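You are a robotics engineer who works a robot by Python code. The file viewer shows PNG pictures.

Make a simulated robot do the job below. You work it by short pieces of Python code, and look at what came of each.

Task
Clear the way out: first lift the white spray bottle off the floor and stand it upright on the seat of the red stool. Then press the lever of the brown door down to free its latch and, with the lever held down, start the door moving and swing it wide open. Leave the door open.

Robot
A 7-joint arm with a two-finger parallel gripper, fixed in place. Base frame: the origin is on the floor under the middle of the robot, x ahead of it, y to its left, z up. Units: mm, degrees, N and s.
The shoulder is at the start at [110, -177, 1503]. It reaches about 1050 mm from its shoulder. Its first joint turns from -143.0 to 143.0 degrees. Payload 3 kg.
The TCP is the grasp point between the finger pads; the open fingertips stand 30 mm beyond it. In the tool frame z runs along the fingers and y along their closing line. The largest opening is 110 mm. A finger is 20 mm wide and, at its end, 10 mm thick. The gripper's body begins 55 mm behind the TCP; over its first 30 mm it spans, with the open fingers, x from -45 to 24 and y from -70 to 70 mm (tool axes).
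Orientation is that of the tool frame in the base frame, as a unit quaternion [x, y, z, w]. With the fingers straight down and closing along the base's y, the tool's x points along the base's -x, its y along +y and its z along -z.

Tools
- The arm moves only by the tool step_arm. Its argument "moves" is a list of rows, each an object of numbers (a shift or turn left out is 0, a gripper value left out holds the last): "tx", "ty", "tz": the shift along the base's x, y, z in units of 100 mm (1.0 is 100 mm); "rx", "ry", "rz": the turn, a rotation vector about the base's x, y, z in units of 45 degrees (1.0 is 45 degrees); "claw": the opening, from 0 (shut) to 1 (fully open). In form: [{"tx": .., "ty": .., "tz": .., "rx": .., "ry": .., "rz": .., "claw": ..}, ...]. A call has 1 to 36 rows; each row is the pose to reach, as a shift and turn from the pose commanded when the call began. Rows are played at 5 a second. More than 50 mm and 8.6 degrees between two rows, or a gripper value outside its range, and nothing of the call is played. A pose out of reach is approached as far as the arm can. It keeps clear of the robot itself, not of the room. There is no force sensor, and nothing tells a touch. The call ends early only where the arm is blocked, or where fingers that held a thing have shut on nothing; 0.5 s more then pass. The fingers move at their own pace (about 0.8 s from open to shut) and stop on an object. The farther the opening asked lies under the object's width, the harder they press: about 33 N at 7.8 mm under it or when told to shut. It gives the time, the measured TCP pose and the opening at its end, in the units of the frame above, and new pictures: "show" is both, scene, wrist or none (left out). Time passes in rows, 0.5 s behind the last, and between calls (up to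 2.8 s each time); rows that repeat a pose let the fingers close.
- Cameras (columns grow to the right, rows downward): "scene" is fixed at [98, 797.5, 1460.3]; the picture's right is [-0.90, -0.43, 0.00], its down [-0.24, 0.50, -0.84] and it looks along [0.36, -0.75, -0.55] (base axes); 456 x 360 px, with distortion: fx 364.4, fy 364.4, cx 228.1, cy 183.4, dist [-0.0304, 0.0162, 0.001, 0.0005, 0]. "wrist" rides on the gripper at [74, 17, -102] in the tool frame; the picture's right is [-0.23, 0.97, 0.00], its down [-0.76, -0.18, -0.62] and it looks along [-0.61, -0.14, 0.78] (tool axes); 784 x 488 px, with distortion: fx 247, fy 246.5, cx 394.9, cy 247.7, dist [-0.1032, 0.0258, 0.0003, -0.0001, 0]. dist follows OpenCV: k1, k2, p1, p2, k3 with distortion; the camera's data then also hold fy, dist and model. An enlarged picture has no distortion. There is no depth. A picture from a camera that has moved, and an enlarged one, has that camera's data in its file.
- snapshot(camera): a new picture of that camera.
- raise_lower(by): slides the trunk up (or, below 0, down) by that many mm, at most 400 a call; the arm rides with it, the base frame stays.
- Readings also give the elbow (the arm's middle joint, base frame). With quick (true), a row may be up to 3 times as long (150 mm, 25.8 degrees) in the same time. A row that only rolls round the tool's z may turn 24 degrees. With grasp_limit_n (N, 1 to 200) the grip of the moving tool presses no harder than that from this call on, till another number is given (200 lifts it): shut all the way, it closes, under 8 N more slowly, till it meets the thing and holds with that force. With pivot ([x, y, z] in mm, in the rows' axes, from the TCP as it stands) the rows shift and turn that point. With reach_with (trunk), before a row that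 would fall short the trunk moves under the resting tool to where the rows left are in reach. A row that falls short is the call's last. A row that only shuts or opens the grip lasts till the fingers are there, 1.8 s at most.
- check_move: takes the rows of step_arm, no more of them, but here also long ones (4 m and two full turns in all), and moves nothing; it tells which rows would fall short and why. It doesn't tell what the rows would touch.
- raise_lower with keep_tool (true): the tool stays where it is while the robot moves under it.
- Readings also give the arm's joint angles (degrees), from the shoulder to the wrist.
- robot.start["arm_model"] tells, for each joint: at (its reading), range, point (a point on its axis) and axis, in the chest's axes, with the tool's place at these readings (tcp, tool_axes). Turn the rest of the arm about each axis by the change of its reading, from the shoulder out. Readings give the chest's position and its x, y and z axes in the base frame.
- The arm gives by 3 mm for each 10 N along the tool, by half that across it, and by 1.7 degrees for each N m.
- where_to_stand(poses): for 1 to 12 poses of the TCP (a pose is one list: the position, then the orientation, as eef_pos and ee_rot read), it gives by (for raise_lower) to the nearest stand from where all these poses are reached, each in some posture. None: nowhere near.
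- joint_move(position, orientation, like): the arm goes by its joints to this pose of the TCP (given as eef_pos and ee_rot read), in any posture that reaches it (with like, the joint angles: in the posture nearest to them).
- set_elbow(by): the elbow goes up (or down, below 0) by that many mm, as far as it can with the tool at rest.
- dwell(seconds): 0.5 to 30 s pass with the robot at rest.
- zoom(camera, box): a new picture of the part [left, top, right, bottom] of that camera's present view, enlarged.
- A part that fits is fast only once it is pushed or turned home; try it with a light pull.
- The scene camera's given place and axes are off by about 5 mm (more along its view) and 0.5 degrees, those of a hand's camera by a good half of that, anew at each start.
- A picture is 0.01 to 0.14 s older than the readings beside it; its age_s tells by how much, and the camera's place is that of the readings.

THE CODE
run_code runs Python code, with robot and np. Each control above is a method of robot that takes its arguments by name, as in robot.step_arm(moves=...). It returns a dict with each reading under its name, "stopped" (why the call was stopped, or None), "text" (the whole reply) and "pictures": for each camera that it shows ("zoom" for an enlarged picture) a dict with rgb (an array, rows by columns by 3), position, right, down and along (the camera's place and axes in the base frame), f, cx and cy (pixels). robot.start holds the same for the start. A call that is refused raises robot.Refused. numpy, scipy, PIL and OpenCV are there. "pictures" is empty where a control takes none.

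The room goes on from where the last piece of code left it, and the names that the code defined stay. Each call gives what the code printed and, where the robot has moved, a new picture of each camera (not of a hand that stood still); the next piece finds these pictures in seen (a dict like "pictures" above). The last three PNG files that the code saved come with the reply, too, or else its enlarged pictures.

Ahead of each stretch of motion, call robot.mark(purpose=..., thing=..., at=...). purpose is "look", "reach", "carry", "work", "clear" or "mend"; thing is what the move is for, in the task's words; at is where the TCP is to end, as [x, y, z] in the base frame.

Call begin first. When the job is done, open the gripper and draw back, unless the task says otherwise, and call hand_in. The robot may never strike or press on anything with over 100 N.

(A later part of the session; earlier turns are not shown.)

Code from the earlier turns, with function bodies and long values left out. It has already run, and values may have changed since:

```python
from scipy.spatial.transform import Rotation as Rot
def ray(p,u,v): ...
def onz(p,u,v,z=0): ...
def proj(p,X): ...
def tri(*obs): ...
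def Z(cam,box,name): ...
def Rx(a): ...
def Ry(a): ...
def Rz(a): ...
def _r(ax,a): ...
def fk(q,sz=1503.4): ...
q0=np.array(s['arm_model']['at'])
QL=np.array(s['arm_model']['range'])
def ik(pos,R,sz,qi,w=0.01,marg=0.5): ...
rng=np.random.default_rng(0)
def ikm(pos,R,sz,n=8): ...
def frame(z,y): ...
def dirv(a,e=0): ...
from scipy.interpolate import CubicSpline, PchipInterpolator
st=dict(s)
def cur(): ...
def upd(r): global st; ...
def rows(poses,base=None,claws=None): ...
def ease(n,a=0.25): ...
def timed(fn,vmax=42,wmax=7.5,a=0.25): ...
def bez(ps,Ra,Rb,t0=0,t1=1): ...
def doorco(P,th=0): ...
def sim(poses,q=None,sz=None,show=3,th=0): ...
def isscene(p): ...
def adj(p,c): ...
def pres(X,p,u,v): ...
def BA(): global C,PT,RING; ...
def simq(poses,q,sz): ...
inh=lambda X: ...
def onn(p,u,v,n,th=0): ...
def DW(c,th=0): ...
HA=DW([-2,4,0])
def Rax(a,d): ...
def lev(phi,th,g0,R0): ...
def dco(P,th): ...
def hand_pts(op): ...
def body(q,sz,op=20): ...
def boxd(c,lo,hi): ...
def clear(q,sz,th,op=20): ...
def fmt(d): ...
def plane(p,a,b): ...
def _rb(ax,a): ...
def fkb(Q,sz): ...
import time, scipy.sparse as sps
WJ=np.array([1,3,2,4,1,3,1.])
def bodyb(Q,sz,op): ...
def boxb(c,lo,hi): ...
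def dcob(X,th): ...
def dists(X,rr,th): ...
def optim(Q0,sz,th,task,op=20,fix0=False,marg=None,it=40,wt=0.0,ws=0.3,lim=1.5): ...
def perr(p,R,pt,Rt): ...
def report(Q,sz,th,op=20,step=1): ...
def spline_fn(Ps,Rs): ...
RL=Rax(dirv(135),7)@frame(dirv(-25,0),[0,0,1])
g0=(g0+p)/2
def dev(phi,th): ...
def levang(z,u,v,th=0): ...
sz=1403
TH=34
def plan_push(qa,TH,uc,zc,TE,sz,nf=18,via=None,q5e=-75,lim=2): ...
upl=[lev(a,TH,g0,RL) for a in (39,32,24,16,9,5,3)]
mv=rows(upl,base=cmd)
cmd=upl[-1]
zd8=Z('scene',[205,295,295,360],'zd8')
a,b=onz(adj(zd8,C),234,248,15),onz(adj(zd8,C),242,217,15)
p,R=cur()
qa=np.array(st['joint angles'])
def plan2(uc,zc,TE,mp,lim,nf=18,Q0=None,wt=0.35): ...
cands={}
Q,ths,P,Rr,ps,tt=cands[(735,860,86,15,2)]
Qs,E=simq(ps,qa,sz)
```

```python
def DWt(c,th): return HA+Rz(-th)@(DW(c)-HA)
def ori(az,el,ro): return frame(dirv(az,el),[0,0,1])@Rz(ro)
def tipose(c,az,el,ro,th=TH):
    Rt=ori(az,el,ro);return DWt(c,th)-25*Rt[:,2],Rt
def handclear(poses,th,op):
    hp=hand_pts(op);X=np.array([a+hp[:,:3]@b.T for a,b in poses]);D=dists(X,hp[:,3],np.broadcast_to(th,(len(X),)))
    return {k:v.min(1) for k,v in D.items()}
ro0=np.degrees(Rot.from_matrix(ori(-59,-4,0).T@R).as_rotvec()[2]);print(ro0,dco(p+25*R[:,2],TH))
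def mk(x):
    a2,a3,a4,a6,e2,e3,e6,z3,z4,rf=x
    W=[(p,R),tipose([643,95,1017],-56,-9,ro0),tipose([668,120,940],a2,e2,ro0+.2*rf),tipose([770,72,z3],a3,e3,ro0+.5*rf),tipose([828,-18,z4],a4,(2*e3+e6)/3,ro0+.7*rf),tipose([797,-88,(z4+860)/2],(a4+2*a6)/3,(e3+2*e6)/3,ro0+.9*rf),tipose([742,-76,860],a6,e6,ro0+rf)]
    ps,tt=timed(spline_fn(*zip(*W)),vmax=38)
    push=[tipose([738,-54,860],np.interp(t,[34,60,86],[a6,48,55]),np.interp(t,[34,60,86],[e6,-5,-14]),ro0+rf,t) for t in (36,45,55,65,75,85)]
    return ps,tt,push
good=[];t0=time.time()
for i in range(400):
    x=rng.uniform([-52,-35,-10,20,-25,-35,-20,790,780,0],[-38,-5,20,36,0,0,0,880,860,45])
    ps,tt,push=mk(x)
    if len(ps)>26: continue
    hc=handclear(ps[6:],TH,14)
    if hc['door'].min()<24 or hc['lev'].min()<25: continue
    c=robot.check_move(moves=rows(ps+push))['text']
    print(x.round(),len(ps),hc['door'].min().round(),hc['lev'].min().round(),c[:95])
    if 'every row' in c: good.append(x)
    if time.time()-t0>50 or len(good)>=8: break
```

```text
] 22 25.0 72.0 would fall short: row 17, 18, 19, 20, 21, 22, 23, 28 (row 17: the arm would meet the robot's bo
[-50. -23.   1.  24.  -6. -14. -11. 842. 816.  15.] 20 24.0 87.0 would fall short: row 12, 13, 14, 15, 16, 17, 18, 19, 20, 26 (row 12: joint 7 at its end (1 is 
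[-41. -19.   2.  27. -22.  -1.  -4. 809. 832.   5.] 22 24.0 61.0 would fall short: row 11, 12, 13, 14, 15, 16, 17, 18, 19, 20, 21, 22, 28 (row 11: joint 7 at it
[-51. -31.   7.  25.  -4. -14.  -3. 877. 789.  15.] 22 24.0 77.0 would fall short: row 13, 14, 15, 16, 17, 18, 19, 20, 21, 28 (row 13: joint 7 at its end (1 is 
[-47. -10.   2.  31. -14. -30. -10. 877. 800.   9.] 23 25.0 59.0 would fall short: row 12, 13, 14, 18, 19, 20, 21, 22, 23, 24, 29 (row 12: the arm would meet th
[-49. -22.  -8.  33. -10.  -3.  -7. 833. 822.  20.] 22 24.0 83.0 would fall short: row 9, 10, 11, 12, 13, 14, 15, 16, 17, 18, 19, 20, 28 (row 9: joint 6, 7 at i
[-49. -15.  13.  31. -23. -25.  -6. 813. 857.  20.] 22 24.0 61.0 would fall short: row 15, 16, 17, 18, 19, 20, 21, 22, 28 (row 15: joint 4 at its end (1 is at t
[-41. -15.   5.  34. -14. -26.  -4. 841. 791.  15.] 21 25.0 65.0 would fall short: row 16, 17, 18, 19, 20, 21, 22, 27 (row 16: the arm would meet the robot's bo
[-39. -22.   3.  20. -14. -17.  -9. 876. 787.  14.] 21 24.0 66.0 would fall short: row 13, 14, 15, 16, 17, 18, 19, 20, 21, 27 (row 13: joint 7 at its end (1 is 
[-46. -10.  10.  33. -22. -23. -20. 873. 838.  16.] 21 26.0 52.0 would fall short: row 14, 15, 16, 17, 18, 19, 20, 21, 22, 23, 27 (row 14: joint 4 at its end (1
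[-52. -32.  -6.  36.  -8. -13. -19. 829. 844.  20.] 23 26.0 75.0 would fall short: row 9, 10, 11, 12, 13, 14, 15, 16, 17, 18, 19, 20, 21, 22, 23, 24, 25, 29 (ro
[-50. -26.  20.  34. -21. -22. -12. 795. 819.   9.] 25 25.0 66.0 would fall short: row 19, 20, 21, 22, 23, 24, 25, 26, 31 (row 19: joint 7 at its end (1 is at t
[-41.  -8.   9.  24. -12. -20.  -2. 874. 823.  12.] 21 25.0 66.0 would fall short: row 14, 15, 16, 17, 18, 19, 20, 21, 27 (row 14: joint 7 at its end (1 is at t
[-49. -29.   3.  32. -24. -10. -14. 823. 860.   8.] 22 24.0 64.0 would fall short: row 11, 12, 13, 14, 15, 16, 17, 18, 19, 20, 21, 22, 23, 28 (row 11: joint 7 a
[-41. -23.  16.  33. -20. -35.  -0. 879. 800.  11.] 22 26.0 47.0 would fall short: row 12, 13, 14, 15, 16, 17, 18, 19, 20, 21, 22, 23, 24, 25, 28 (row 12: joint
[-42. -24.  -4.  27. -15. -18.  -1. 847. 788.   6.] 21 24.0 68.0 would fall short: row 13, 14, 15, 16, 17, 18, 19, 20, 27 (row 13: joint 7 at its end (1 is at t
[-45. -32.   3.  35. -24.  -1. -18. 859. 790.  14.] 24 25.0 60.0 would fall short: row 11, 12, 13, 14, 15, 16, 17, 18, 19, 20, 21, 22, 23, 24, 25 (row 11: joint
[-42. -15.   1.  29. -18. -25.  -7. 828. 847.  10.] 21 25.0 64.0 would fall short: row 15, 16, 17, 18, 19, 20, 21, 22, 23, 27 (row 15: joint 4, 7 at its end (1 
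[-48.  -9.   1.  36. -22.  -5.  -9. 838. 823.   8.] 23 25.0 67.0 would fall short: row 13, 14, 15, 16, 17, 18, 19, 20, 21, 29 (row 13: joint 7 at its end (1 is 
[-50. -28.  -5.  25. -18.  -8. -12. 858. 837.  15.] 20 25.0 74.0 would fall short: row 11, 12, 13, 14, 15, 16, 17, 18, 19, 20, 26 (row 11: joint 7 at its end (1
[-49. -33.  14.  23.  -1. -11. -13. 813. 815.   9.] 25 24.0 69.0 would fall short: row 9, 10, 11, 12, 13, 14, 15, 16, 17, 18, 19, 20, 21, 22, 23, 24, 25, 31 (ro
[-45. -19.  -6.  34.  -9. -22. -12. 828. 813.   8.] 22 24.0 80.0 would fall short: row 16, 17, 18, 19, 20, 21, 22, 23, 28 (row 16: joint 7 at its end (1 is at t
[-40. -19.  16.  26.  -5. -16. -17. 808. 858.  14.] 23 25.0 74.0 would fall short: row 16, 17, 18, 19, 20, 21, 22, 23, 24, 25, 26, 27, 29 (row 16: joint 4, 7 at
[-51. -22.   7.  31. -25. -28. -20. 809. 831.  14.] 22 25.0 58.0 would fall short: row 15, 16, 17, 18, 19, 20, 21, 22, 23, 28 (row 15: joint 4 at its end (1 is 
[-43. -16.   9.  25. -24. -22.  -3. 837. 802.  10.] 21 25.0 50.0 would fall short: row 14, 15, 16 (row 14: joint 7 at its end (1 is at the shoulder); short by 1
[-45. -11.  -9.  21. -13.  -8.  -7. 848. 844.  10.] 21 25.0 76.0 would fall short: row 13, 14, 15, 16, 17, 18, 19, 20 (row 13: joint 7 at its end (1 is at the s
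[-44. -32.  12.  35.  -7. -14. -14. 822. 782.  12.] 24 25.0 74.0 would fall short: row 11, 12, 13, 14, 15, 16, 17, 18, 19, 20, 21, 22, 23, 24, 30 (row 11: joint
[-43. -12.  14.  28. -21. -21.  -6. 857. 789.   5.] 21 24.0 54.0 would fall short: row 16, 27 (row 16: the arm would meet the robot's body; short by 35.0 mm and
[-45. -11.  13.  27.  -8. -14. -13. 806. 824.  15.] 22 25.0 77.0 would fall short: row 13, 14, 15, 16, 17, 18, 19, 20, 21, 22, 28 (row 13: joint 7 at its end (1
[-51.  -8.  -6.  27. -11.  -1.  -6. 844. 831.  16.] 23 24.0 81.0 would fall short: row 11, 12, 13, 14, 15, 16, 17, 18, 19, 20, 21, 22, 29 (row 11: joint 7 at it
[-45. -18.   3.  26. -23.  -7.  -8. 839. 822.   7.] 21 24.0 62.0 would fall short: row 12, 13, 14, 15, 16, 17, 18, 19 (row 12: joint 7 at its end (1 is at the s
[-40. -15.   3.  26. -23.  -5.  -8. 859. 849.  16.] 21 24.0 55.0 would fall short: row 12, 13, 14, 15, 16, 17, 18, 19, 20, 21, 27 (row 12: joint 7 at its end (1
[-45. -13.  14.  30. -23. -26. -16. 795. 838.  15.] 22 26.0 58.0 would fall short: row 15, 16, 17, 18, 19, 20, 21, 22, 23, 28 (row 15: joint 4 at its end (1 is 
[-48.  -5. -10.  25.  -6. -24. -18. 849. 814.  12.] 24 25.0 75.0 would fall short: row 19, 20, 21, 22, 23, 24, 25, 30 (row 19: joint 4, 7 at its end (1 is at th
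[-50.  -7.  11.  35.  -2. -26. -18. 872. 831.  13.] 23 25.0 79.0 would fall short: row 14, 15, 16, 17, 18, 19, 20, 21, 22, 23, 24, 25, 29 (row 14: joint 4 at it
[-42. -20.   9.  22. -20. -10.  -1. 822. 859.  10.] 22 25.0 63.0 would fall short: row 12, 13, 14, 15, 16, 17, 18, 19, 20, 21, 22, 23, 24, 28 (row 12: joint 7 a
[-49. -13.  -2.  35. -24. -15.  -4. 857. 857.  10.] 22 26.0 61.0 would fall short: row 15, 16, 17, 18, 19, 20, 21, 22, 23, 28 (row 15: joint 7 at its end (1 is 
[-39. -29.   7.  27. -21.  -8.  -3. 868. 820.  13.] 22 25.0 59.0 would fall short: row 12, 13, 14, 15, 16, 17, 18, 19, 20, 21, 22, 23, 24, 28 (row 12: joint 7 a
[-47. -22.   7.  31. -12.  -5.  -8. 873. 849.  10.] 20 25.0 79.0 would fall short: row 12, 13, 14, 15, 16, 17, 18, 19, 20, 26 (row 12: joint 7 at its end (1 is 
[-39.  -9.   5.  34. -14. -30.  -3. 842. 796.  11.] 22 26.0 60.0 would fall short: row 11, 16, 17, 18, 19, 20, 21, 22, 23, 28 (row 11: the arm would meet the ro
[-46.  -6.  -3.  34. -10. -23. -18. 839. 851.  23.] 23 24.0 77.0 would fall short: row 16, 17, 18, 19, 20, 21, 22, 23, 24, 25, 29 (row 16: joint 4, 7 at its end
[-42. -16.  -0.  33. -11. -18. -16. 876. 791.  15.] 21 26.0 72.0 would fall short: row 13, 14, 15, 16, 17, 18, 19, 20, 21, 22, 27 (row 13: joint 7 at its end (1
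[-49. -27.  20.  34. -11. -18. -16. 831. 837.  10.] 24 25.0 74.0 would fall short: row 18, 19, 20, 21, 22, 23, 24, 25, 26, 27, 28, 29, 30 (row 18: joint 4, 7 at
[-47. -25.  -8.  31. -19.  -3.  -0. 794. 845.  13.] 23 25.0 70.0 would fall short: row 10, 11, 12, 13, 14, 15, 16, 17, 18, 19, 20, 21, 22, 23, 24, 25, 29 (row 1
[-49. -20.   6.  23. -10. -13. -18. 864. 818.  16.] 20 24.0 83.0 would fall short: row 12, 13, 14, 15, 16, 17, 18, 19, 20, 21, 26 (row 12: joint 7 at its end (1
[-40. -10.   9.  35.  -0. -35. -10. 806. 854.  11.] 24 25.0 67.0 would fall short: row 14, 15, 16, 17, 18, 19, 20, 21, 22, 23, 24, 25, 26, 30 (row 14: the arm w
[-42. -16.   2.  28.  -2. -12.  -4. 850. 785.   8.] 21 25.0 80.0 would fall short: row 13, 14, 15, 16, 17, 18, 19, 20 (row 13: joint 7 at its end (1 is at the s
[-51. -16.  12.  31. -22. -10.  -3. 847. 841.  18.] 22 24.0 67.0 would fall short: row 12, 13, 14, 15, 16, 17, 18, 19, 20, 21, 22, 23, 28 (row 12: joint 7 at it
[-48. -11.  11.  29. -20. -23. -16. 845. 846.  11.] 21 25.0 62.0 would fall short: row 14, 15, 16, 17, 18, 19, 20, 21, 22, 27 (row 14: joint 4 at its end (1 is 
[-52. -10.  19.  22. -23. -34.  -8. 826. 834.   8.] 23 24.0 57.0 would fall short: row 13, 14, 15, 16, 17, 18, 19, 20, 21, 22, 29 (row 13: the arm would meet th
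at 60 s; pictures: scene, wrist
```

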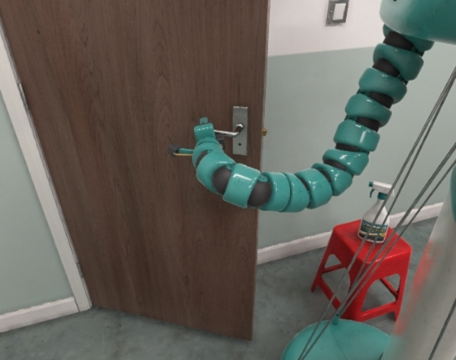

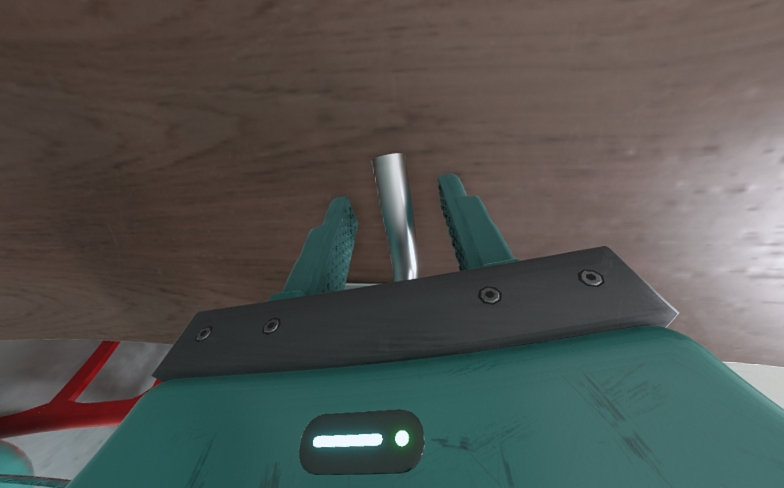

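```python
def jac(Q):
    N=len(Q);QQ=(Q[:,None]+np.r_[np.zeros((1,7)),1e-3*np.eye(7)][None]).reshape(-1,7)
    P,R=fkb(QQ,sz);P=P[:,-1].reshape(N,8,3);R=R.reshape(N,8,3,3)
    dR=R[:,1:]@np.swapaxes(R[:,:1],-1,-2)
    w=np.stack([dR[...,2,1],dR[...,0,2],dR[...,1,0]],-1)
    return P[:,0],R[:,0],np.swapaxes(np.concatenate([P[:,1:]-P[:,:1],300*w],-1)*1e3,1,2)
def dik(Q,PT_,RT_,W,n=2):
    out=[];E=[]
    for k in range(PT_.shape[1]):
        for it in range(n):
            P,R,J=jac(Q);e=-perr(P,R,PT_[:,k],RT_[:,k]);Jw=J/W
            Q=Q+(np.swapaxes(Jw,1,2)@np.linalg.solve(Jw@np.swapaxes(Jw,1,2)+0.05*np.eye(6),e[...,None]))[...,0]/W
        out.append(Q);E.append(np.linalg.norm(e,axis=1))
    return np.stack(out,1),np.stack(E,1)
data=[([99.9,0.7,30,24.4,100.5,-33.3,87.6],[88.8,0.2,25.4,19.1,90,-31,73.9]),([88.8,0.2,25.4,19.1,90,-31,73.9],[97.5,1.1,28.5,23.6,97.5,-34.2,77.4]),([1.4,-2.4,6.2,33.7,-33.5,-16.1,127.4],[1.8,2.3,10.9,29.3,-25,-15.9,124.3]),([1.7,2.2,11.1,29.5,-24.4,-16.3,123.9],[-7.2,1.1,25.5,29,-9.2,-22.6,104.2]),(q0,[-37.9,33.6,28.3,0.5,26.2,-33.6,88.1]),([-42.3,10.1,-12.7,19.1,-105.2,-38.9,119.8],[-47,9.8,-8.8,19.8,-109,-36.5,151.6])]
for a,b in data:
    (Pa,Ra),(Pb,Rb)=fk(a,sz),fk(b,sz);fn=bez([Pa[-1],Pb[-1]],Ra,Rb);T=[fn(t) for t in np.linspace(0,1,15)[1:]]
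    print('true',np.array(b))
    for nm,W in (('I',np.ones(7)),('WJ',WJ)):
        print('   ',nm,dik(np.array([a],float),np.array([[t[0] for t in T]]),np.array([[t[1] for t in T]]),W)[0][0,-1])
```

```text
true [ 88.8   0.2  25.4  19.1  90.  -31.   73.9]
    I [ 88.6   0.2  25.5  19.1  90.2 -31.   73.9]
    WJ [ 90.9   0.4  24.4  19.4  87.7 -31.5  74. ]
true [ 97.5   1.1  28.5  23.6  97.5 -34.2  77.4]
    I [ 97.4   1.1  28.6  23.6  97.7 -34.2  77.4]
    WJ [ 94.8   0.7  30.3  23.1 100.8 -33.4  76.9]
true [  1.8   2.3  10.9  29.3 -25.  -15.9 124.3]
    I [  1.9   2.3  10.7  29.3 -25.1 -15.9 124. ]
    WJ [  2.7   2.4   9.2  29.3 -25.5 -15.6 121.4]
true [ -7.2   1.1  25.5  29.   -9.2 -22.6 104.2]
    I [ -7.4   1.1  25.9  29.   -8.8 -22.6 104.7]
    WJ [ -3.5   1.7  18.8  29.3 -15.3 -21.9  94.4]
true [-37.9  33.6  28.3   0.5  26.2 -33.6  88.1]
    I [-35.2  37.2  27.2  -3.9  17.4 -30.2  84.6]
    WJ [-37.6  34.7  28.2  -0.8  23.2 -32.7  86.7]
true [ -47.     9.8   -8.8   19.8 -109.   -36.5  151.6]
    I [ -48.7    9.8   -7.3   19.9 -106.9  -36.8  151.1]
    WJ [ -46.8    9.8   -9.    19.8 -109.2  -36.5  151.7]
at 60 s; pictures: none, as the robot has not moved
```

```python
def orib(A):
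    sh=A.shape[:-1];A=A.reshape(-1,3)
    return (_rb(2,A[:,0])@_rb(1,-A[:,1])@ori(0,0,0)@_rb(2,A[:,2])).reshape(*sh,3,3)
z=R[:,2];az0,el0=np.degrees(np.arctan2(z[1],z[0])),np.degrees(np.arcsin(z[2]));ro0=np.degrees(Rot.from_matrix(ori(az0,el0,0).T@R).as_rotvec()[2])
w0=np.r_[dco(p+25*z,TH)[0],az0,el0,ro0]
NS=26;TE=85;thp=np.linspace(TH,TE,12);tha=np.r_[[TH]*NS,thp]
knots=np.array([0,.6,1.7,2.8,3.7,4.5,5.1,5.6]);B=CubicSpline(knots,np.eye(8),bc_type='natural')
def world(c,th):
    a=np.radians(225-np.array(th,float));ho=doorco(HA)[0];u=c[...,0]-ho[0];n=c[...,1]-ho[1]
    return np.stack([HA[0]+u*np.cos(a)+n*np.sin(a),HA[1]+u*np.sin(a)-n*np.cos(a),c[...,2]],-1)
Bp=CubicSpline([TH,60,TE],np.eye(3))
def expand(X,ts=np.linspace(0,1,NS+1)[1:],thp=thp):
    M=len(X);Wp=np.concatenate([np.tile(w0,(M,1,1)),X[:,:42].reshape(M,7,6)],1)
    S=np.einsum('tk,mkj->mtj',B(ts*knots[-1]),Wp)
    Ao=np.einsum('tk,mkj->mtj',Bp(thp),np.concatenate([Wp[:,-1:,3:],X[:,42:48].reshape(M,2,3)],1))
    cp=np.tile(Wp[:,-1:,:3],(1,len(thp),1));cp[...,1]=-52
    S=np.concatenate([S,np.concatenate([cp,Ao],-1)],1)
    Rt=orib(S[...,3:]);return world(S[...,:3],np.r_[[TH]*len(ts),thp])-25*Rt[...,2],Rt
fing=(np.arange(53)>=27)&(np.arange(53)<35)
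def cost(X,ret=False):
    Pt,Rt=expand(X);M,T=Pt.shape[:2]
    Q,E=dik(np.tile(qa,(M,1)),Pt,Rt,np.ones(7),n=1 if not ret else 2)
    _,_,XX,rr=bodyb(Q.reshape(-1,7),sz,14);hp=hand_pts(14)
    XX[:,27:]=Pt.reshape(-1,1,3)+np.einsum('nij,kj->nki',Rt.reshape(-1,3,3),hp[:,:3])
    D={k:v.reshape(M,T,-1) for k,v in dists(XX,rr,np.tile(tha,M)).items()}
    md=np.full((T,53),38.);md[NS-2:NS,fing]=24;md[NS:,fing]=-20;md[NS:,35:]=25;md[0]=15
    ml=np.full(T,40.);ml[:4]=[-50,-50,0,25];mp=np.full(T,8.);mp[:6]=-8
    h=lambda v:(np.maximum(0,v)**2).sum(1)
    c=3*h((md-D['door']).max(2))+2*h(ml-D['lev'].min(2))+h(mp-D['pole'].min(2))
    mg=np.array([5,2,2,1.5,5,0.5,8]);c+=30*h(np.maximum(QL[:,0]+mg-Q,Q-QL[:,1]+mg).reshape(M,-1))
    c+=2*h(np.abs(Pt[:,:3,2]-1020)-4)+2*h(np.abs((Pt+25*Rt[...,2])[:,:3,2]-1020)-5)
    F=np.concatenate([Pt,200*Rt.reshape(M,T,9)],-1);dF=np.diff(F,axis=1)
    c+=0.03*(dF**2).sum((1,2))+0.1*(np.diff(dF[:,:NS-1],axis=1)**2).sum((1,2))+0.1*(np.diff(Q,axis=1)**2).sum((1,2))
    c+=3*np.maximum(0,X[:,36]-738)**2
    return (c,Q,Pt,Rt) if ret else c
x=np.r_[643,95,1018,-56,-10,ro0, 620,120,935,-45,-25,-10, 690,105,850,-25,-30,-10, 775,60,805,0,-30,-5, 828,-18,790,20,-22,0, 800,-85,810,28,-12,0, 738,-78,860,35,-4,0, 50,-3,0, 54,-14,0].astype(float)
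sd=np.r_[5,5,2,2,2,2,np.tile([12,10,15,6,6,6],6),[4]*6].astype(float)
Cv=np.diag(sd**2);t0=time.time();best=(1e18,x)
def cem(T):
    global x,Cv,best
    t0=time.time();it=0
    while time.time()-t0<T:
        X=rng.multivariate_normal(x,Cv,260);X[0]=x;c=cost(X);c[~np.isfinite(c)]=1e18;o=np.argsort(c)[:50]
        w=np.log(50.5)-np.log(np.arange(1,51));w/=w.sum();d=X[o]-x
        Cv=0.88*Cv+0.12*(d.T*w)@d;x=x+w@d;it+=1
        if c[o[0]]<best[0]: best=(c[o[0]],X[o[0]].copy())
    print(it,best[0])
cem(45)
c,Q,Pt,Rt=cost(best[1][None],True);report(Q[0],sz,tha,14)
```

```text
117 3825.5815813601666
0 34 [ 546.   23. 1024.] az -58 el -4 [ -48.   10.  -10.   19. -110.  -37.  148.] door=50 lev=-17 wall=476 pole=-0 bot=477
1 34 [ 539.   44. 1024.] az -57 el -4 [ -49.   11.  -10.   18. -111.  -38.  146.] door=72 lev=-5 wall=498 pole=-2 bot=485
2 34 [ 539.   64. 1017.] az -55 el -4 [ -49.   11.  -11.   17. -111.  -38.  146.] door=91 lev=15 wall=517 pole=-2 bot=491
3 34 [ 549.   80. 1001.] az -52 el -4 [ -49.   12.  -11.   16. -109.  -37.  148.] door=105 lev=30 wall=517 pole=1 bot=493
4 34 [564.  94. 976.] az -48 el -3 [ -47.   12.  -11.   15. -107.  -36.  151.] door=116 lev=49 wall=517 pole=4 bot=492
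5 34 [584. 104. 947.] az -42 el -3 [ -46.   11.  -11.   14. -105.  -34.  155.] door=122 lev=78 wall=517 pole=7 bot=488
6 34 [604. 110. 914.] az -36 el -3 [ -45.   11.  -10.   13. -104.  -31.  158.] door=125 lev=111 wall=517 pole=10 bot=480
7 34 [623. 112. 881.] az -29 el -3 [ -44.   10.   -8.   13. -103.  -28.  161.] door=125 lev=117 wall=517 pole=11 bot=468
8 34 [637. 111. 848.] az -20 el -3 [ -43.    9.   -7.   13. -102.  -24.  163.] door=122 lev=128 wall=517 pole=10 bot=450
9 34 [645. 106. 818.] az -12 el -4 [ -42.    7.   -5.   14. -102.  -20.  163.] door=103 lev=142 wall=517 pole=9 bot=427
10 34 [643. 100. 791.] az -3 el -6 [ -41.    5.   -3.   15. -102.  -16.  164.] door=84 lev=156 wall=512 pole=9 bot=397
11 34 [631.  94. 768.] az 6 el -8 [ -41.    3.   -1.   16. -101.  -12.  164.] door=68 lev=168 wall=495 pole=11 bot=368
12 34 [605.  89. 749.] az 14 el -10 [ -40.    1.    0.   18. -101.   -9.  165.] door=56 lev=178 wall=482 pole=14 bot=338
13 34 [565.  87. 736.] az 22 el -12 [ -38.   -1.    1.   20. -100.   -5.  164.] door=49 lev=186 wall=477 pole=14 bot=308
14 34 [517.  83. 727.] az 30 el -14 [-36.  -4.   0.  22. -98.  -2. 163.] door=44 lev=191 wall=477 pole=11 bot=286
15 34 [467.  74. 722.] az 36 el -16 [-35.  -6.   1.  23. -96.   0. 162.] door=37 lev=198 wall=480 pole=13 bot=267
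16 34 [423.  56. 720.] az 43 el -17 [-36.  -9.   4.  25. -85.   2. 159.] door=40 lev=209 wall=477 pole=34 bot=237
17 34 [393.  24. 719.] az 48 el -16 [-20. -10.   4.  25. -79.   9. 150.] door=37 lev=222 wall=459 pole=32 bot=235
18 34 [373. -15. 720.] az 53 el -15 [ -8. -11.   9.  25. -70.  13. 148.] door=51 lev=232 wall=434 pole=18 bot=215
19 34 [365. -60. 725.] az 57 el -13 [  2. -10.  14.  24. -62.  18. 147.] door=49 lev=236 wall=395 pole=7 bot=177
20 34 [ 366. -106.  735.] az 59 el -12 [  9.  -9.  18.  22. -55.  22. 147.] door=39 lev=232 wall=354 pole=2 bot=146
21 34 [ 375. -148.  751.] az 60 el -10 [ 14.  -7.  21.  21. -51.  25. 148.] door=38 lev=220 wall=316 pole=3 bot=130
22 34 [ 394. -178.  769.] az 59 el -8 [ 16.  -6.  22.  21. -48.  26. 150.] door=36 lev=202 wall=284 pole=6 bot=129
23 34 [ 425. -191.  789.] az 57 el -7 [ 16.  -5.  22.  20. -47.  26. 153.] door=40 lev=178 wall=260 pole=11 bot=141
24 34 [ 467. -185.  808.] az 54 el -6 [ 14.  -4.  21.  21. -47.  24. 157.] door=43 lev=146 wall=244 pole=15 bot=162
25 34 [ 516. -170.  827.] az 51 el -5 [  9.  -3.  20.  21. -49.  21. 161.] door=38 lev=117 wall=231 pole=21 bot=182
26 34 [ 509. -134.  827.] az 51 el -5 [  6.  -4.  19.  23. -50.  19. 162.] door=1 lev=110 wall=262 pole=17 bot=189
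27 39 [495. -79. 826.] az 50 el -3 [  1.  -6.  16.  25. -53.  15. 162.] door=2 lev=114 wall=314 pole=15 bot=200
28 43 [486. -23. 826.] az 49 el -2 [ -8.  -7.  12.  25. -57.  12. 162.] door=3 lev=117 wall=363 pole=20 bot=216
29 48 [482.  33. 825.] az 48 el -1 [-17.  -7.   8.  26. -62.   9. 162.] door=3 lev=119 wall=411 pole=28 bot=237
30 53 [483.  89. 825.] az 47 el -1 [-27.  -6.   4.  25. -66.   7. 161.] door=4 lev=121 wall=453 pole=34 bot=262
31 57 [488. 145. 825.] az 47 el -1 [-35.  -4.   1.  24. -69.   4. 162.] door=4 lev=119 wall=490 pole=19 bot=283
32 62 [497. 200. 826.] az 47 el -2 [-41.  -2.   0.  23. -71.   2. 163.] door=4 lev=116 wall=517 pole=8 bot=311
33 66 [512. 254. 827.] az 48 el -4 [-47.   1.   1.  21. -70.   0. 165.] door=4 lev=114 wall=517 pole=9 bot=341
34 71 [530. 307. 828.] az 48 el -6 [-54.   4.   3.  18. -68.  -1. 168.] door=4 lev=110 wall=517 pole=16 bot=376
35 76 [553. 358. 829.] az 49 el -9 [-59.   7.   5.  15. -64.  -2. 169.] door=3 lev=106 wall=517 pole=12 bot=425
36 80 [580. 408. 833.] az 50 el -13 [-57.  12.   3.  11. -66.  -1. 169.] door=2 lev=98 wall=517 pole=14 bot=482
37 85 [611. 455. 871.] az 51 el -15 [-67.  16.   9.   6. -62.   1. 172.] door=1 lev=58 wall=517 pole=-0 bot=544
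at 60 s; pictures: none, as the robot has not moved
```

```python
cost0=cost
def cost(X,ret=False):
    c,Q,Pt,Rt=cost0(X,True)
    P_,_=fkb(Q.reshape(-1,7),sz);e=np.linalg.norm(P_[:,-1].reshape(Pt.shape)-Pt,axis=-1)
    c=c+3*(e**2).sum(1)+3*np.maximum(0,880-X[:,38])**2+0.3*np.maximum(0,715-X[:,36])**2
    return (c,Q,Pt,Rt) if ret else c
x=best[1].copy();x[36]=720;x[38]=882;x[32]+=30;x[26]+=15;x[45:47]=[53,-14];best=(1e18,x);Cv=np.diag((0.6*sd)**2)
cem(80)
c,Q,Pt,Rt=cost(best[1][None],True);report(Q[0],sz,tha,14);print(best[1].reshape(-1,6))
way=[(p,R)]+list(zip(Pt[0,:NS],Rt[0,:NS]));push=list(zip(Pt[0,NS:],Rt[0,NS:]))
ps,tt=timed(spline_fn(*zip(*way)),vmax=44,wmax=8,a=0.2);print(len(ps))
print(robot.check_move(moves=rows(ps+push[1::2][-(36-len(ps)):]))['text'])
```

```text
168 3375.979306884338
0 34 [ 583.   23. 1021.] az -52 el -4 [ -45.   10.   -9.   20. -107.  -34.  152.] door=44 lev=-12 wall=473 pole=5 bot=471
1 34 [ 609.   44. 1021.] az -45 el -5 [ -44.   10.  -10.   20. -105.  -31.  151.] door=60 lev=15 wall=494 pole=8 bot=472
2 34 [ 631.   60. 1017.] az -38 el -5 [ -42.   10.  -11.   20. -103.  -29.  151.] door=74 lev=37 wall=512 pole=9 bot=471
3 34 [ 649.   72. 1008.] az -32 el -6 [ -40.   10.  -11.   20. -101.  -26.  150.] door=83 lev=39 wall=515 pole=10 bot=466
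4 34 [664.  80. 994.] az -26 el -6 [-38.   9. -12.  20. -98. -24. 149.] door=89 lev=40 wall=513 pole=9 bot=459
5 34 [676.  85. 978.] az -21 el -7 [-35.   8. -12.  20. -96. -21. 149.] door=93 lev=42 wall=512 pole=9 bot=451
6 34 [687.  88. 960.] az -16 el -7 [-32.   8. -12.  20. -94. -19. 149.] door=96 lev=46 wall=510 pole=8 bot=443
7 34 [697.  91. 940.] az -10 el -8 [-29.   7. -12.  20. -91. -16. 148.] door=93 lev=44 wall=508 pole=10 bot=435
8 34 [709.  95. 921.] az -5 el -8 [-26.   7. -12.  19. -89. -13. 148.] door=86 lev=48 wall=507 pole=13 bot=429
9 34 [717.  98. 903.] az 1 el -8 [-23.   6. -11.  19. -86. -10. 147.] door=80 lev=57 wall=505 pole=17 bot=424
10 34 [719. 101. 886.] az 6 el -7 [-20.   6. -11.  19. -84.  -7. 145.] door=74 lev=67 wall=504 pole=19 bot=417
11 34 [711. 102. 870.] az 11 el -7 [-16.   5. -12.  18. -80.  -4. 140.] door=62 lev=75 wall=502 pole=14 bot=411
12 34 [691. 104. 858.] az 16 el -7 [-16.   4. -11.  19. -66.  -2. 127.] door=52 lev=79 wall=492 pole=5 bot=398
13 34 [653.  99. 848.] az 20 el -7 [-26.   2.  -4.  22. -45.  -4. 121.] door=39 lev=83 wall=482 pole=7 bot=357
14 34 [606.  92. 840.] az 24 el -6 [-30.  -1.  -1.  24. -39.  -3. 122.] door=38 lev=92 wall=480 pole=9 bot=326
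15 34 [553.  79. 833.] az 27 el -6 [-32.  -4.  -0.  26. -37.  -2. 123.] door=38 lev=101 wall=482 pole=8 bot=297
16 34 [499.  61. 827.] az 31 el -4 [-32.  -7.  -0.  27. -36.  -1. 124.] door=39 lev=112 wall=482 pole=8 bot=275
17 34 [450.  34. 820.] az 34 el -2 [-29. -10.   1.  28. -35.   3. 125.] door=38 lev=131 wall=477 pole=15 bot=258
18 34 [410.   2. 814.] az 38 el 0 [-23. -12.   4.  27. -32.   7. 127.] door=37 lev=160 wall=466 pole=31 bot=235
19 34 [380. -37. 810.] az 41 el 2 [-14. -13.   9.  26. -27.  11. 130.] door=52 lev=187 wall=447 pole=27 bot=218
20 34 [365. -80. 809.] az 44 el 4 [ -5. -13.  15.  25. -21.  15. 133.] door=38 lev=204 wall=421 pole=14 bot=183
21 34 [ 364. -125.  812.] az 46 el 6 [ -0. -12.  20.  23. -16.  19. 136.] door=41 lev=206 wall=386 pole=7 bot=149
22 34 [ 377. -162.  820.] az 47 el 7 [  2. -11.  23.  22. -12.  22. 139.] door=38 lev=195 wall=347 pole=6 bot=128
23 34 [ 402. -183.  834.] az 48 el 8 [  2. -10.  25.  21. -10.  22. 142.] door=37 lev=173 wall=312 pole=7 bot=127
24 34 [ 437. -183.  854.] az 48 el 8 [  1.  -9.  26.  21.  -9.  21. 146.] door=37 lev=142 wall=287 pole=10 bot=144
25 34 [ 476. -173.  876.] az 48 el 8 [ -1.  -7.  26.  22.  -9.  19. 149.] door=34 lev=110 wall=267 pole=14 bot=173
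26 34 [ 469. -140.  876.] az 48 el 8 [ -2.  -8.  25.  23. -10.  17. 147.] door=1 lev=99 wall=295 pole=14 bot=181
27 39 [456. -82. 876.] az 48 el 8 [ -7.  -9.  22.  26. -13.  14. 145.] door=1 lev=96 wall=345 pole=17 bot=195
28 43 [447. -24. 877.] az 48 el 7 [-15. -10.  17.  27. -18.  10. 142.] door=1 lev=93 wall=391 pole=26 bot=205
29 48 [443.  35. 877.] az 49 el 6 [-26.  -9.  12.  28. -22.   7. 139.] door=2 lev=89 wall=434 pole=37 bot=218
30 53 [444.  94. 878.] az 49 el 5 [-36.  -8.   8.  28. -26.   4. 137.] door=3 lev=86 wall=471 pole=38 bot=239
31 57 [450. 152. 878.] az 49 el 4 [-44.  -6.   5.  27. -29.   1. 134.] door=3 lev=83 wall=494 pole=37 bot=260
32 62 [461. 210. 879.] az 50 el 2 [-49.  -3.   3.  26. -30.  -0. 133.] door=4 lev=79 wall=507 pole=21 bot=292
33 66 [476. 268. 880.] az 51 el 0 [-53.  -1.   2.  24. -31.  -2. 133.] door=4 lev=72 wall=515 pole=12 bot=327
34 71 [496. 323. 881.] az 51 el -3 [-56.   3.   2.  21. -30.  -3. 133.] door=5 lev=66 wall=517 pole=10 bot=366
35 76 [520. 377. 882.] az 52 el -5 [-59.   6.   3.  18. -29.  -3. 134.] door=4 lev=59 wall=517 pole=11 bot=416
36 80 [549. 429. 883.] az 53 el -8 [-61.  10.   4.  14. -27.  -2. 134.] door=3 lev=54 wall=517 pole=8 bot=470
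37 85 [581. 478. 886.] az 54 el -12 [-62.  16.   5.   7. -27.   1. 134.] door=3 lev=47 wall=517 pole=8 bot=536
[[ 539.2   77.7 1016.   -39.4   -5.2   -9.5]
 [ 457.4  107.4  939.2  -10.8   -7.6   -8.5]
 [ 459.5  130.8  854.5   16.1   -7.    -7.4]
 [ 666.5  131.   823.7   31.5   -4.    -1.9]
 [ 815.6   30.2  810.3   43.3    4.2    2.4]
 [ 809.6  -75.1  832.4   47.6    7.5    3.8]
 [ 727.5  -85.3  879.8   47.7    8.3    3.7]
 [  49.7    2.6    7.1   53.9  -11.2   10. ]]
29
would fall short: row 35 (row 35: joint 7 at its end (1 is at the shoulder); short by 16.0 mm and 1.0 degrees; another posture of the arm reaches the last pose; with reach_with the robot looks for a place from which the rows are in reach)
at 60 s; pictures: scene, wrist
```

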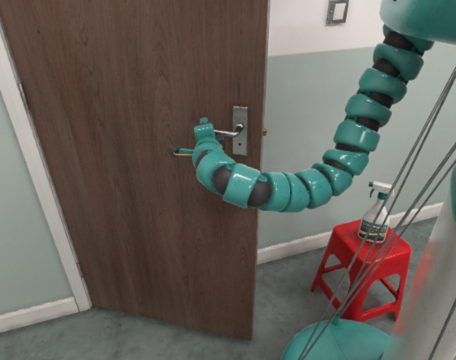

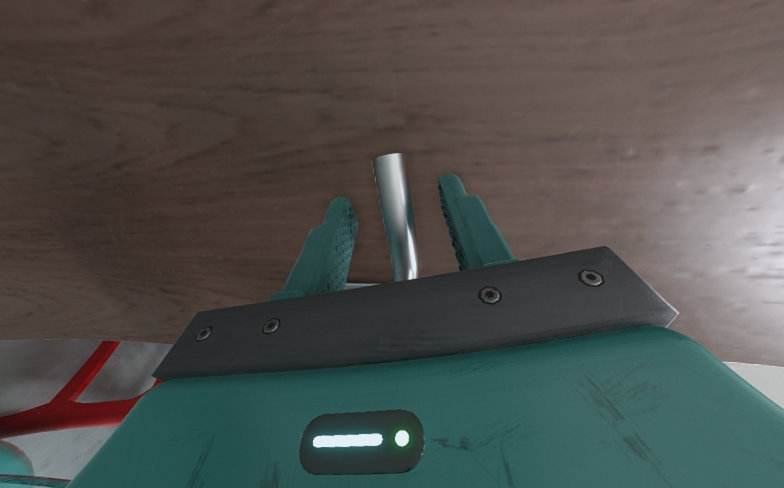

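```python
xb=best[1].copy()
xs=np.r_[622,93,1019,-54,-6,-9, 615,120,945,-32,-12,-8, 640,122,865,-2,-16,-7, 735,98,825,22,-12,-2, 820,20,811,38,-2,2, 809.6,-75.1,832.4,45,5,3, 727.5,-85.3,879.8,47.7,8.3,3.7, xb[42:]]
opts={}
for f_ in (0,0.2,0.35,0.5,0.7):
    xx=xs*(1-f_)+xb*f_;c,Q,Pt,Rt=cost(xx[None],True)
    way=[(p,R)]+list(zip(Pt[0,:NS],Rt[0,:NS]));push=list(zip(Pt[0,NS:],Rt[0,NS:]))
    ps,tt=timed(spline_fn(*zip(*way)),vmax=40,wmax=7,a=0.2);opts[f_]=(ps,tt,xx)
    hc=handclear(ps,TH,14)
    print(f_,len(ps),round(np.linalg.norm(np.diff([w[0] for w in way],axis=0),axis=1).sum()),hc['door'][2:].min().round(),hc['lev'][6:].min().round(),robot.check_move(moves=rows(ps+push[1::2]))['text'][:140])
```

```text
0 25 665 34.0 53.0 would fall short: row 31 (row 31: the arm can't take that pose from this posture; short by 16.0 mm and 1.0 degrees; another posture of the a
0.2 26 699 34.0 49.0 would fall short: row 32 (row 32: the arm can't take that pose from this posture; short by 16.0 mm and 1.0 degrees; another posture of the a
0.35 27 731 34.0 46.0 would fall short: row 33 (row 33: the arm can't take that pose from this posture; short by 16.0 mm and 1.0 degrees; another posture of the a
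0.5 28 768 34.0 42.0 would fall short: row 34 (row 34: the arm can't take that pose from this posture; short by 16.0 mm and 1.0 degrees; another posture of the a
0.7 29 824 34.0 39.0 would fall short: row 35 (row 35: the arm can't take that pose from this posture; short by 17.0 mm and 1.0 degrees; another posture of the a
at 60 s; pictures: scene, wrist
```

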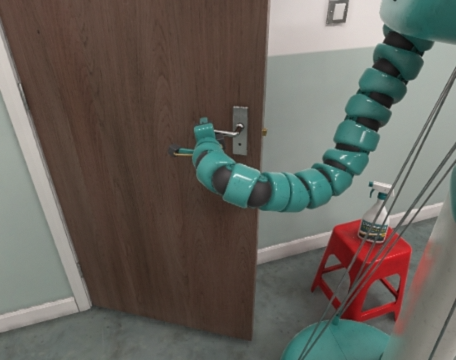

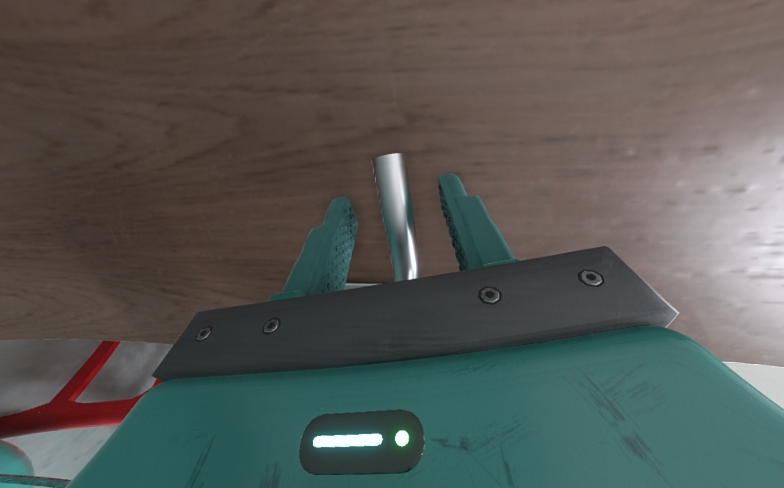

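```python
ps,tt,xx=opts[0.2]
levpts=np.array([DWt(c,TH) for c in np.r_[np.linspace([715,5,1024],[715,55,1024],6),np.linspace([715,55,1024],[655,61,1027],8),np.linspace([655,61,1027],[600,50,1019],8)]])
fp=np.array([[x_,y_,z_] for x_ in (-10,0,10) for y_ in (-24.5,24.5,-36,36) for z_ in range(-50,31,5)])
dl=[np.linalg.norm((a+fp@b.T)[:,None]-levpts[None],axis=-1).min()-7.5 for a,b in ps];print(np.round(dl[:12]))
hc=handclear(ps,TH,49);print(hc['door'].round(),hc['lev'].round())
if min(dl)>8 and hc['door'].min()>25:
    robot.mark(purpose='reach',thing='brown door',at=ps[-1][0].round().tolist())
    r=upd(robot.step_arm(moves=rows(ps)));cmd=ps[-1];dev(0,TH)
```

```text
[ 13.  15.  20.  34.  43.  50.  61.  77.  93. 107. 117. 125.]
[ 34.  49.  70.  92. 104. 108. 110. 111. 112. 107.  96.  83.  69.  54.
  45.  44.  56.  41.  38.  41.  36.  34.  34.  34.  33.  32.] [ -3.  -1.  -0.  14.  27.  34.  48.  52.  49.  53.  58.  63.  76.  95.
 119. 146. 171. 183. 190. 188. 173. 148. 126. 111. 101.  96.]
{'stopped': None, 'time_s': 66.6, 'eef_pos': [475.0, -170.8, 875.2], 'ee_rot': [0.257, 0.599, 0.715, 0.253], 'gripper_width': 49.5, 'joint angles': [-1.6, -7.5, 26.2, 21.9, -7.9, 18.9, 147.7], 'elbow': [116.6, -363.4, 915.7], 'trunk travel left (down, up)': [-710.0, 180.0], 'chest position': [0.4, -2.5, 1318.5]}
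dev tool axes [ 1.8 -1.3  1. ] rot [-0.4 -0.4 -0. ] door co [[ 0.2  2.2 -1. ]]
at 67 s; pictures: scene, wrist
```

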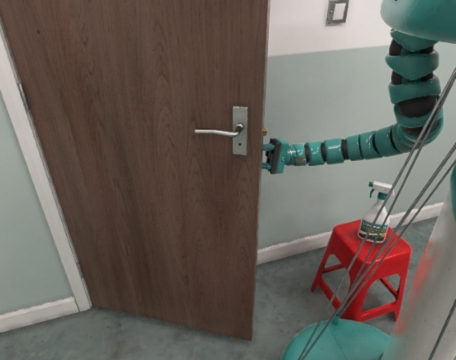

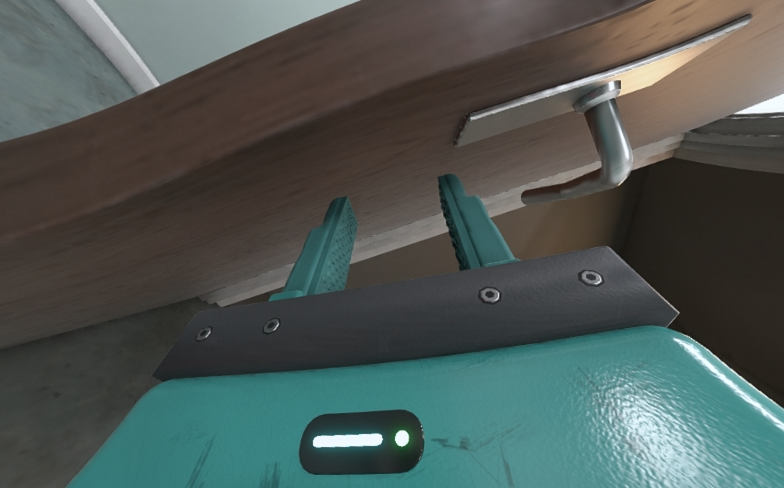

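```python
W9=seen['wrist']
def onu(pic,u,v,uu,th):
    o,r=ray(adj(pic,C),u,v);a,b=dco([o,o+r],th);return a+(b-a)*(uu-a[0])/(b-a)[0]
print('back edge',onu(W9,300,125,778,TH),onu(W9,500,52,778,TH),'front edge',onu(W9,160,87,778,TH),onu(W9,300,23,778,TH),'plate',onu(W9,470,116,736,TH))
p,R=cur();qa=np.array(st['joint angles'])
def mkpush(TE,elE,azE,n=33):
    Ao=CubicSpline([TH,60,TE],[xx[39:42],[50,1,4],[azE,elE,4]])
    out=[]
    for nn in (-76,-65,-55): out.append(([727.5,nn,880],xx[39:42],TH))
    t=np.linspace(0,1,2001);v=np.minimum(np.clip(t/.25,0,1)*.65+.35,np.clip((1-t)/.35,0,1)*.8+.2);c=np.cumsum(v);c/=c[-1]
    for e in np.interp(np.arange(1,n+1)/n,t,c):
        th=TH+(TE-TH)*e;out.append(([727.5,-55+7*min(1,e*5),880],Ao(th),th))
    Rt=orib(np.array([o[1] for o in out]));thl=[o[2] for o in out]
    return list(zip(world(np.array([o[0] for o in out],float),thl)-25*Rt[...,2],Rt)),thl
for TE,elE,azE in [(84,-15,54),(85,-18,54),(86,-19,54),(87,-20,54),(88,-21,54),(86,-14,54)]:
    ps,thl=mkpush(TE,elE,azE)
    print(TE,elE,robot.check_move(moves=rows(ps))['text'][:200])
ps,thl=mkpush(86,-19,54)
Q,E=dik(qa[None],np.array([[a for a,b in ps]]),np.array([[b for a,b in ps]]),np.ones(7));report(Q[0],sz,thl,49,3)
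hp=hand_pts(49);X=np.array([a+hp[:,:3]@b.T for a,b in ps]);print(dists(X,hp[:,3],thl)['door'][:,8:].min(1).round())
```

```text
back edge [778.  -51.9 858.5] [778.  -50.7 936.3] front edge [778.  -13.5 807.2] [778.  -12.5 870.2] plate [736.  -53.1 934.4]
84 -15 every row is in reach
85 -18 every row is in reach
86 -19 every row is in reach
87 -20 every row is in reach
88 -21 would fall short: row 36 (row 36: the arm can't take that pose from this posture; short by 4.0 mm and 0.0 degrees; the last pose is in reach with the trunk moved by -50.0 mm; with reach_with the robot
86 -14 every row is in reach
0 34 [ 474. -164.  876.] az 48 el 8 [ -2.  -8.  26.  22.  -8.  19. 148.] door=23 lev=96 wall=275 pole=14 bot=175
3 35 [ 467. -133.  876.] az 48 el 8 [ -3.  -8.  25.  24.  -9.  17. 146.] door=1 lev=96 wall=302 pole=14 bot=182
6 38 [457. -89. 877.] az 48 el 8 [ -6.  -9.  22.  25. -12.  14. 144.] door=-1 lev=96 wall=339 pole=16 bot=193
9 43 [448. -26. 877.] az 48 el 7 [-15. -10.  18.  27. -17.  10. 141.] door=-4 lev=91 wall=389 pole=26 bot=204
12 49 [444.  50. 878.] az 49 el 6 [-29.  -9.  12.  28. -23.   6. 137.] door=-4 lev=85 wall=443 pole=38 bot=223
15 55 [447. 127. 879.] az 49 el 3 [-41.  -7.   7.  28. -27.   2. 134.] door=-2 lev=79 wall=480 pole=38 bot=247
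18 61 [460. 204. 880.] az 50 el 0 [-50.  -4.   5.  27. -29.  -2. 132.] door=-1 lev=73 wall=495 pole=33 bot=283
21 67 [480. 278. 881.] az 51 el -3 [-57.  -0.   5.  24. -28.  -4. 132.] door=-0 lev=66 wall=502 pole=29 bot=328
24 73 [508. 350. 883.] az 52 el -7 [-64.   4.   8.  21. -22.  -6. 133.] door=-3 lev=57 wall=513 pole=17 bot=385
27 78 [538. 410. 885.] az 53 el -12 [-73.   8.  13.  16. -12.  -5. 130.] door=-5 lev=48 wall=517 pole=0 bot=449
30 82 [564. 453. 887.] az 53 el -15 [-81.  13.  17.  10.  10.  -3. 111.] door=-7 lev=42 wall=517 pole=-19 bot=510
33 85 [584. 481. 888.] az 54 el -18 [-68.  16.   9.   8.  16.  -3.  89.] door=-9 lev=38 wall=517 pole=-2 bot=544
[63. 52. 43. 43. 44. 44. 45. 46. 46. 47. 49. 51. 54. 56. 59. 62. 65. 68.
 71. 74. 76. 76. 76. 76. 75. 74. 73. 71. 70. 69. 67. 66. 64. 62. 61. 59.]
at 67 s; pictures: scene, wrist
```

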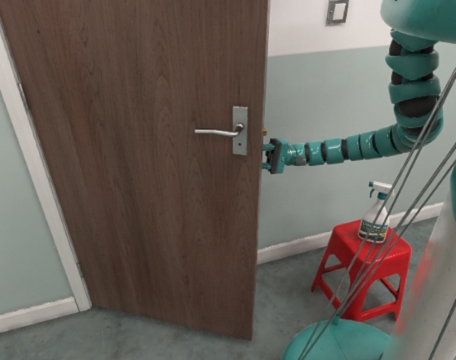

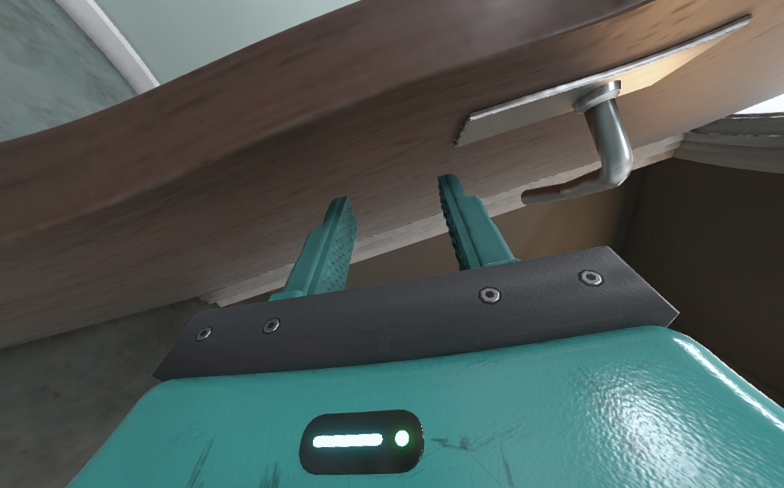

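```python
res=[]
for elE in (-15,-17,-19):
    for azE in (52,54,56,58,60):
        ps,thl=mkpush(86,elE,azE)
        Q,E=dik(qa[None],np.array([[a for a,b in ps]]),np.array([[b for a,b in ps]]),np.ones(7))
        _,_,X,rr=bodyb(Q[0],sz,49);D=dists(X,rr,thl)
        ok='every row' in robot.check_move(moves=rows(ps))['text']
        res.append((ok,round(D['pole'].min(),1),elE,azE,round(D['lev'].min())))
res.sort(reverse=True);print(res[:6])
ok,_,elE,azE,_=res[0]
if ok:
    ps,thl=mkpush(86,elE,azE)
    robot.mark(purpose='work',thing='brown door',at=ps[-1][0].round().tolist())
    r=upd(robot.step_arm(moves=rows(ps),show='scene'));cmd=ps[-1];dev(0,86);Sa=r['pictures']['scene']
```

```text
[(True, np.float64(-10.7), -17, 52, 40), (True, np.float64(-14.0), -17, 58, 23), (True, np.float64(-14.3), -19, 52, 36), (True, np.float64(-14.9), -15, 54, 43), (True, np.float64(-17.2), -15, 56, 23), (True, np.float64(-17.7), -19, 58, 27)]
{'stopped': None, 'time_s': 75.0, 'eef_pos': [593.4, 492.4, 886.6], 'ee_rot': [0.289, 0.751, 0.568, 0.173], 'gripper_width': 49.5, 'joint angles': [-67.9, 18.0, 7.9, 5.2, -4.0, -1.1, 107.6], 'elbow': [328.8, 150.0, 1009.8], 'trunk travel left (down, up)': [-710.0, 180.0], 'chest position': [2.0, 0.9, 1317.7]}
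dev tool axes [-1.4 -0.4  0.8] rot [0.2 0.  0.1] door co [[-1.4  0.7 -0.7]]
at 75 s; pictures: scene, wrist
```

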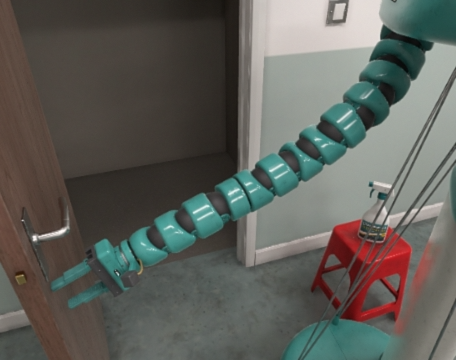

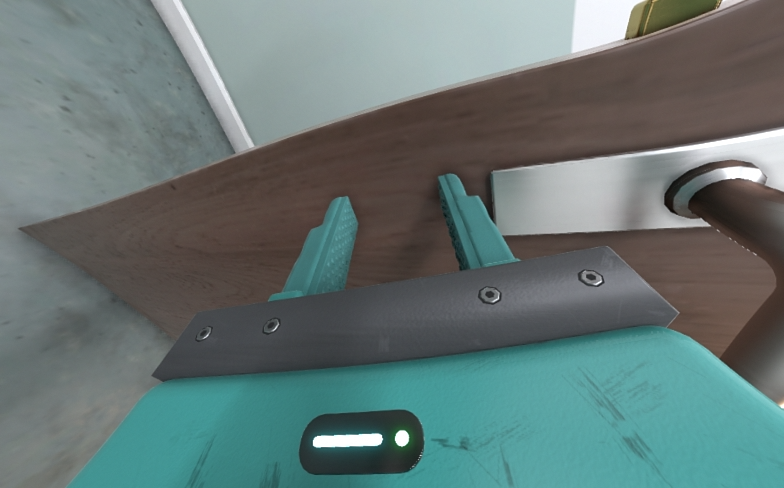

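```python
W10=seen['wrist']
def angle_of(X,c):
    d=X-HA;d0=DW(c)-HA;return (np.degrees(np.arctan2(d0[1],d0[0])-np.arctan2(d[1],d[0])))%360
X=onz(adj(W10,C),20,229,15);print(X,angle_of(X,[778,-40,0]))
p,R=cur();tgt=p-150*dirv(52)+[0,0,0];Rt=orib(np.array([[51,-5,4.]]))[0]
ps,tt=timed(bez([p,tgt],R,Rt),vmax=34)
c=robot.check_move(moves=rows(ps))['text'];print(c,handclear(ps,86,110)['lev'].round())
zA=Z('scene',[0,190,110,300],'zA')
if 'every row' in c:
    robot.mark(purpose='clear',thing='brown door',at=tgt.round().tolist())
    r=upd(robot.step_arm(moves=rows(ps,claws=[float(np.interp(t,[0.15,0.8],[0.45,1])) for t in tt])))
zB=Z('scene',[0,190,110,300],'zB')
zC=Z('scene',[295,170,425,325],'zC')
```

```text
[587.2 553.6  15. ] 86.77606308557
every row is in reach [43. 53. 60. 67. 83. 93.]
zA (360, 456, 3) 1178.5 768.5 -21.2
{'stopped': None, 'time_s': 76.6, 'eef_pos': [500.0, 374.7, 886.6], 'ee_rot': [0.272, 0.685, 0.644, 0.203], 'gripper_width': 109.7, 'joint angles': [-60.4, 5.4, 2.4, 19.6, -36.8, -4.3, 135.6], 'elbow': [241.1, 9.7, 893.8], 'trunk travel left (down, up)': [-710.0, 180.0], 'chest position': [1.1, 0.6, 1317.6]}
zB (360, 456, 3) 1178.5 768.5 -21.2
zC (360, 456, 3) 838.0 -77.5 31.3
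at 77 s; pictures: scene, wrist, zA.png, zB.png, zC.png
```

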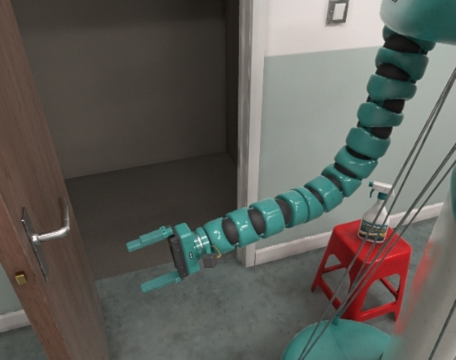

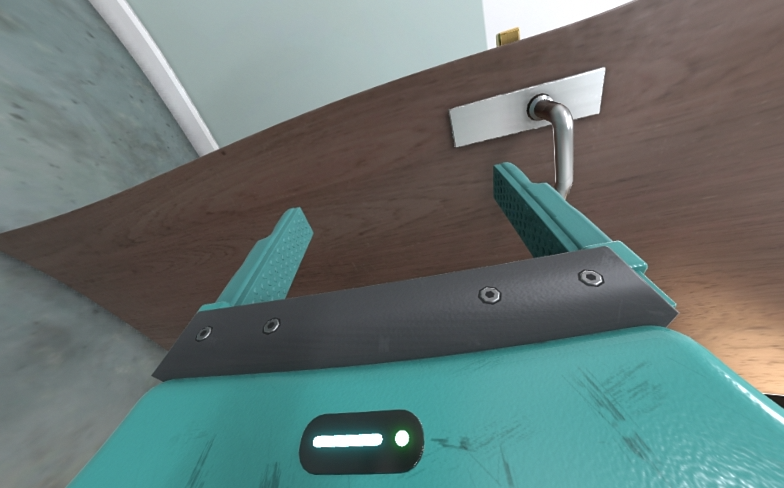

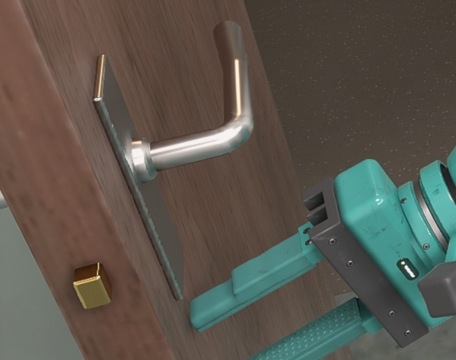

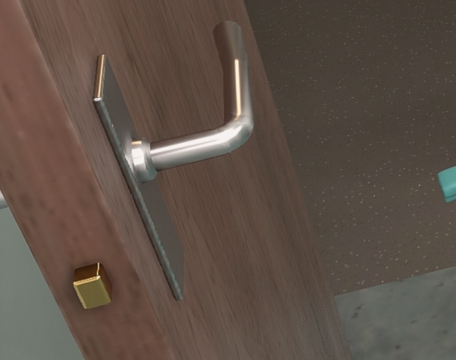

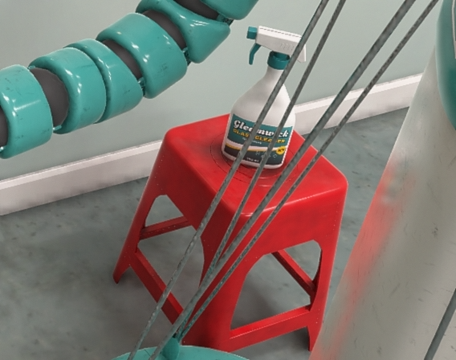

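Request:
hand_in()

```text
Handed in.
```

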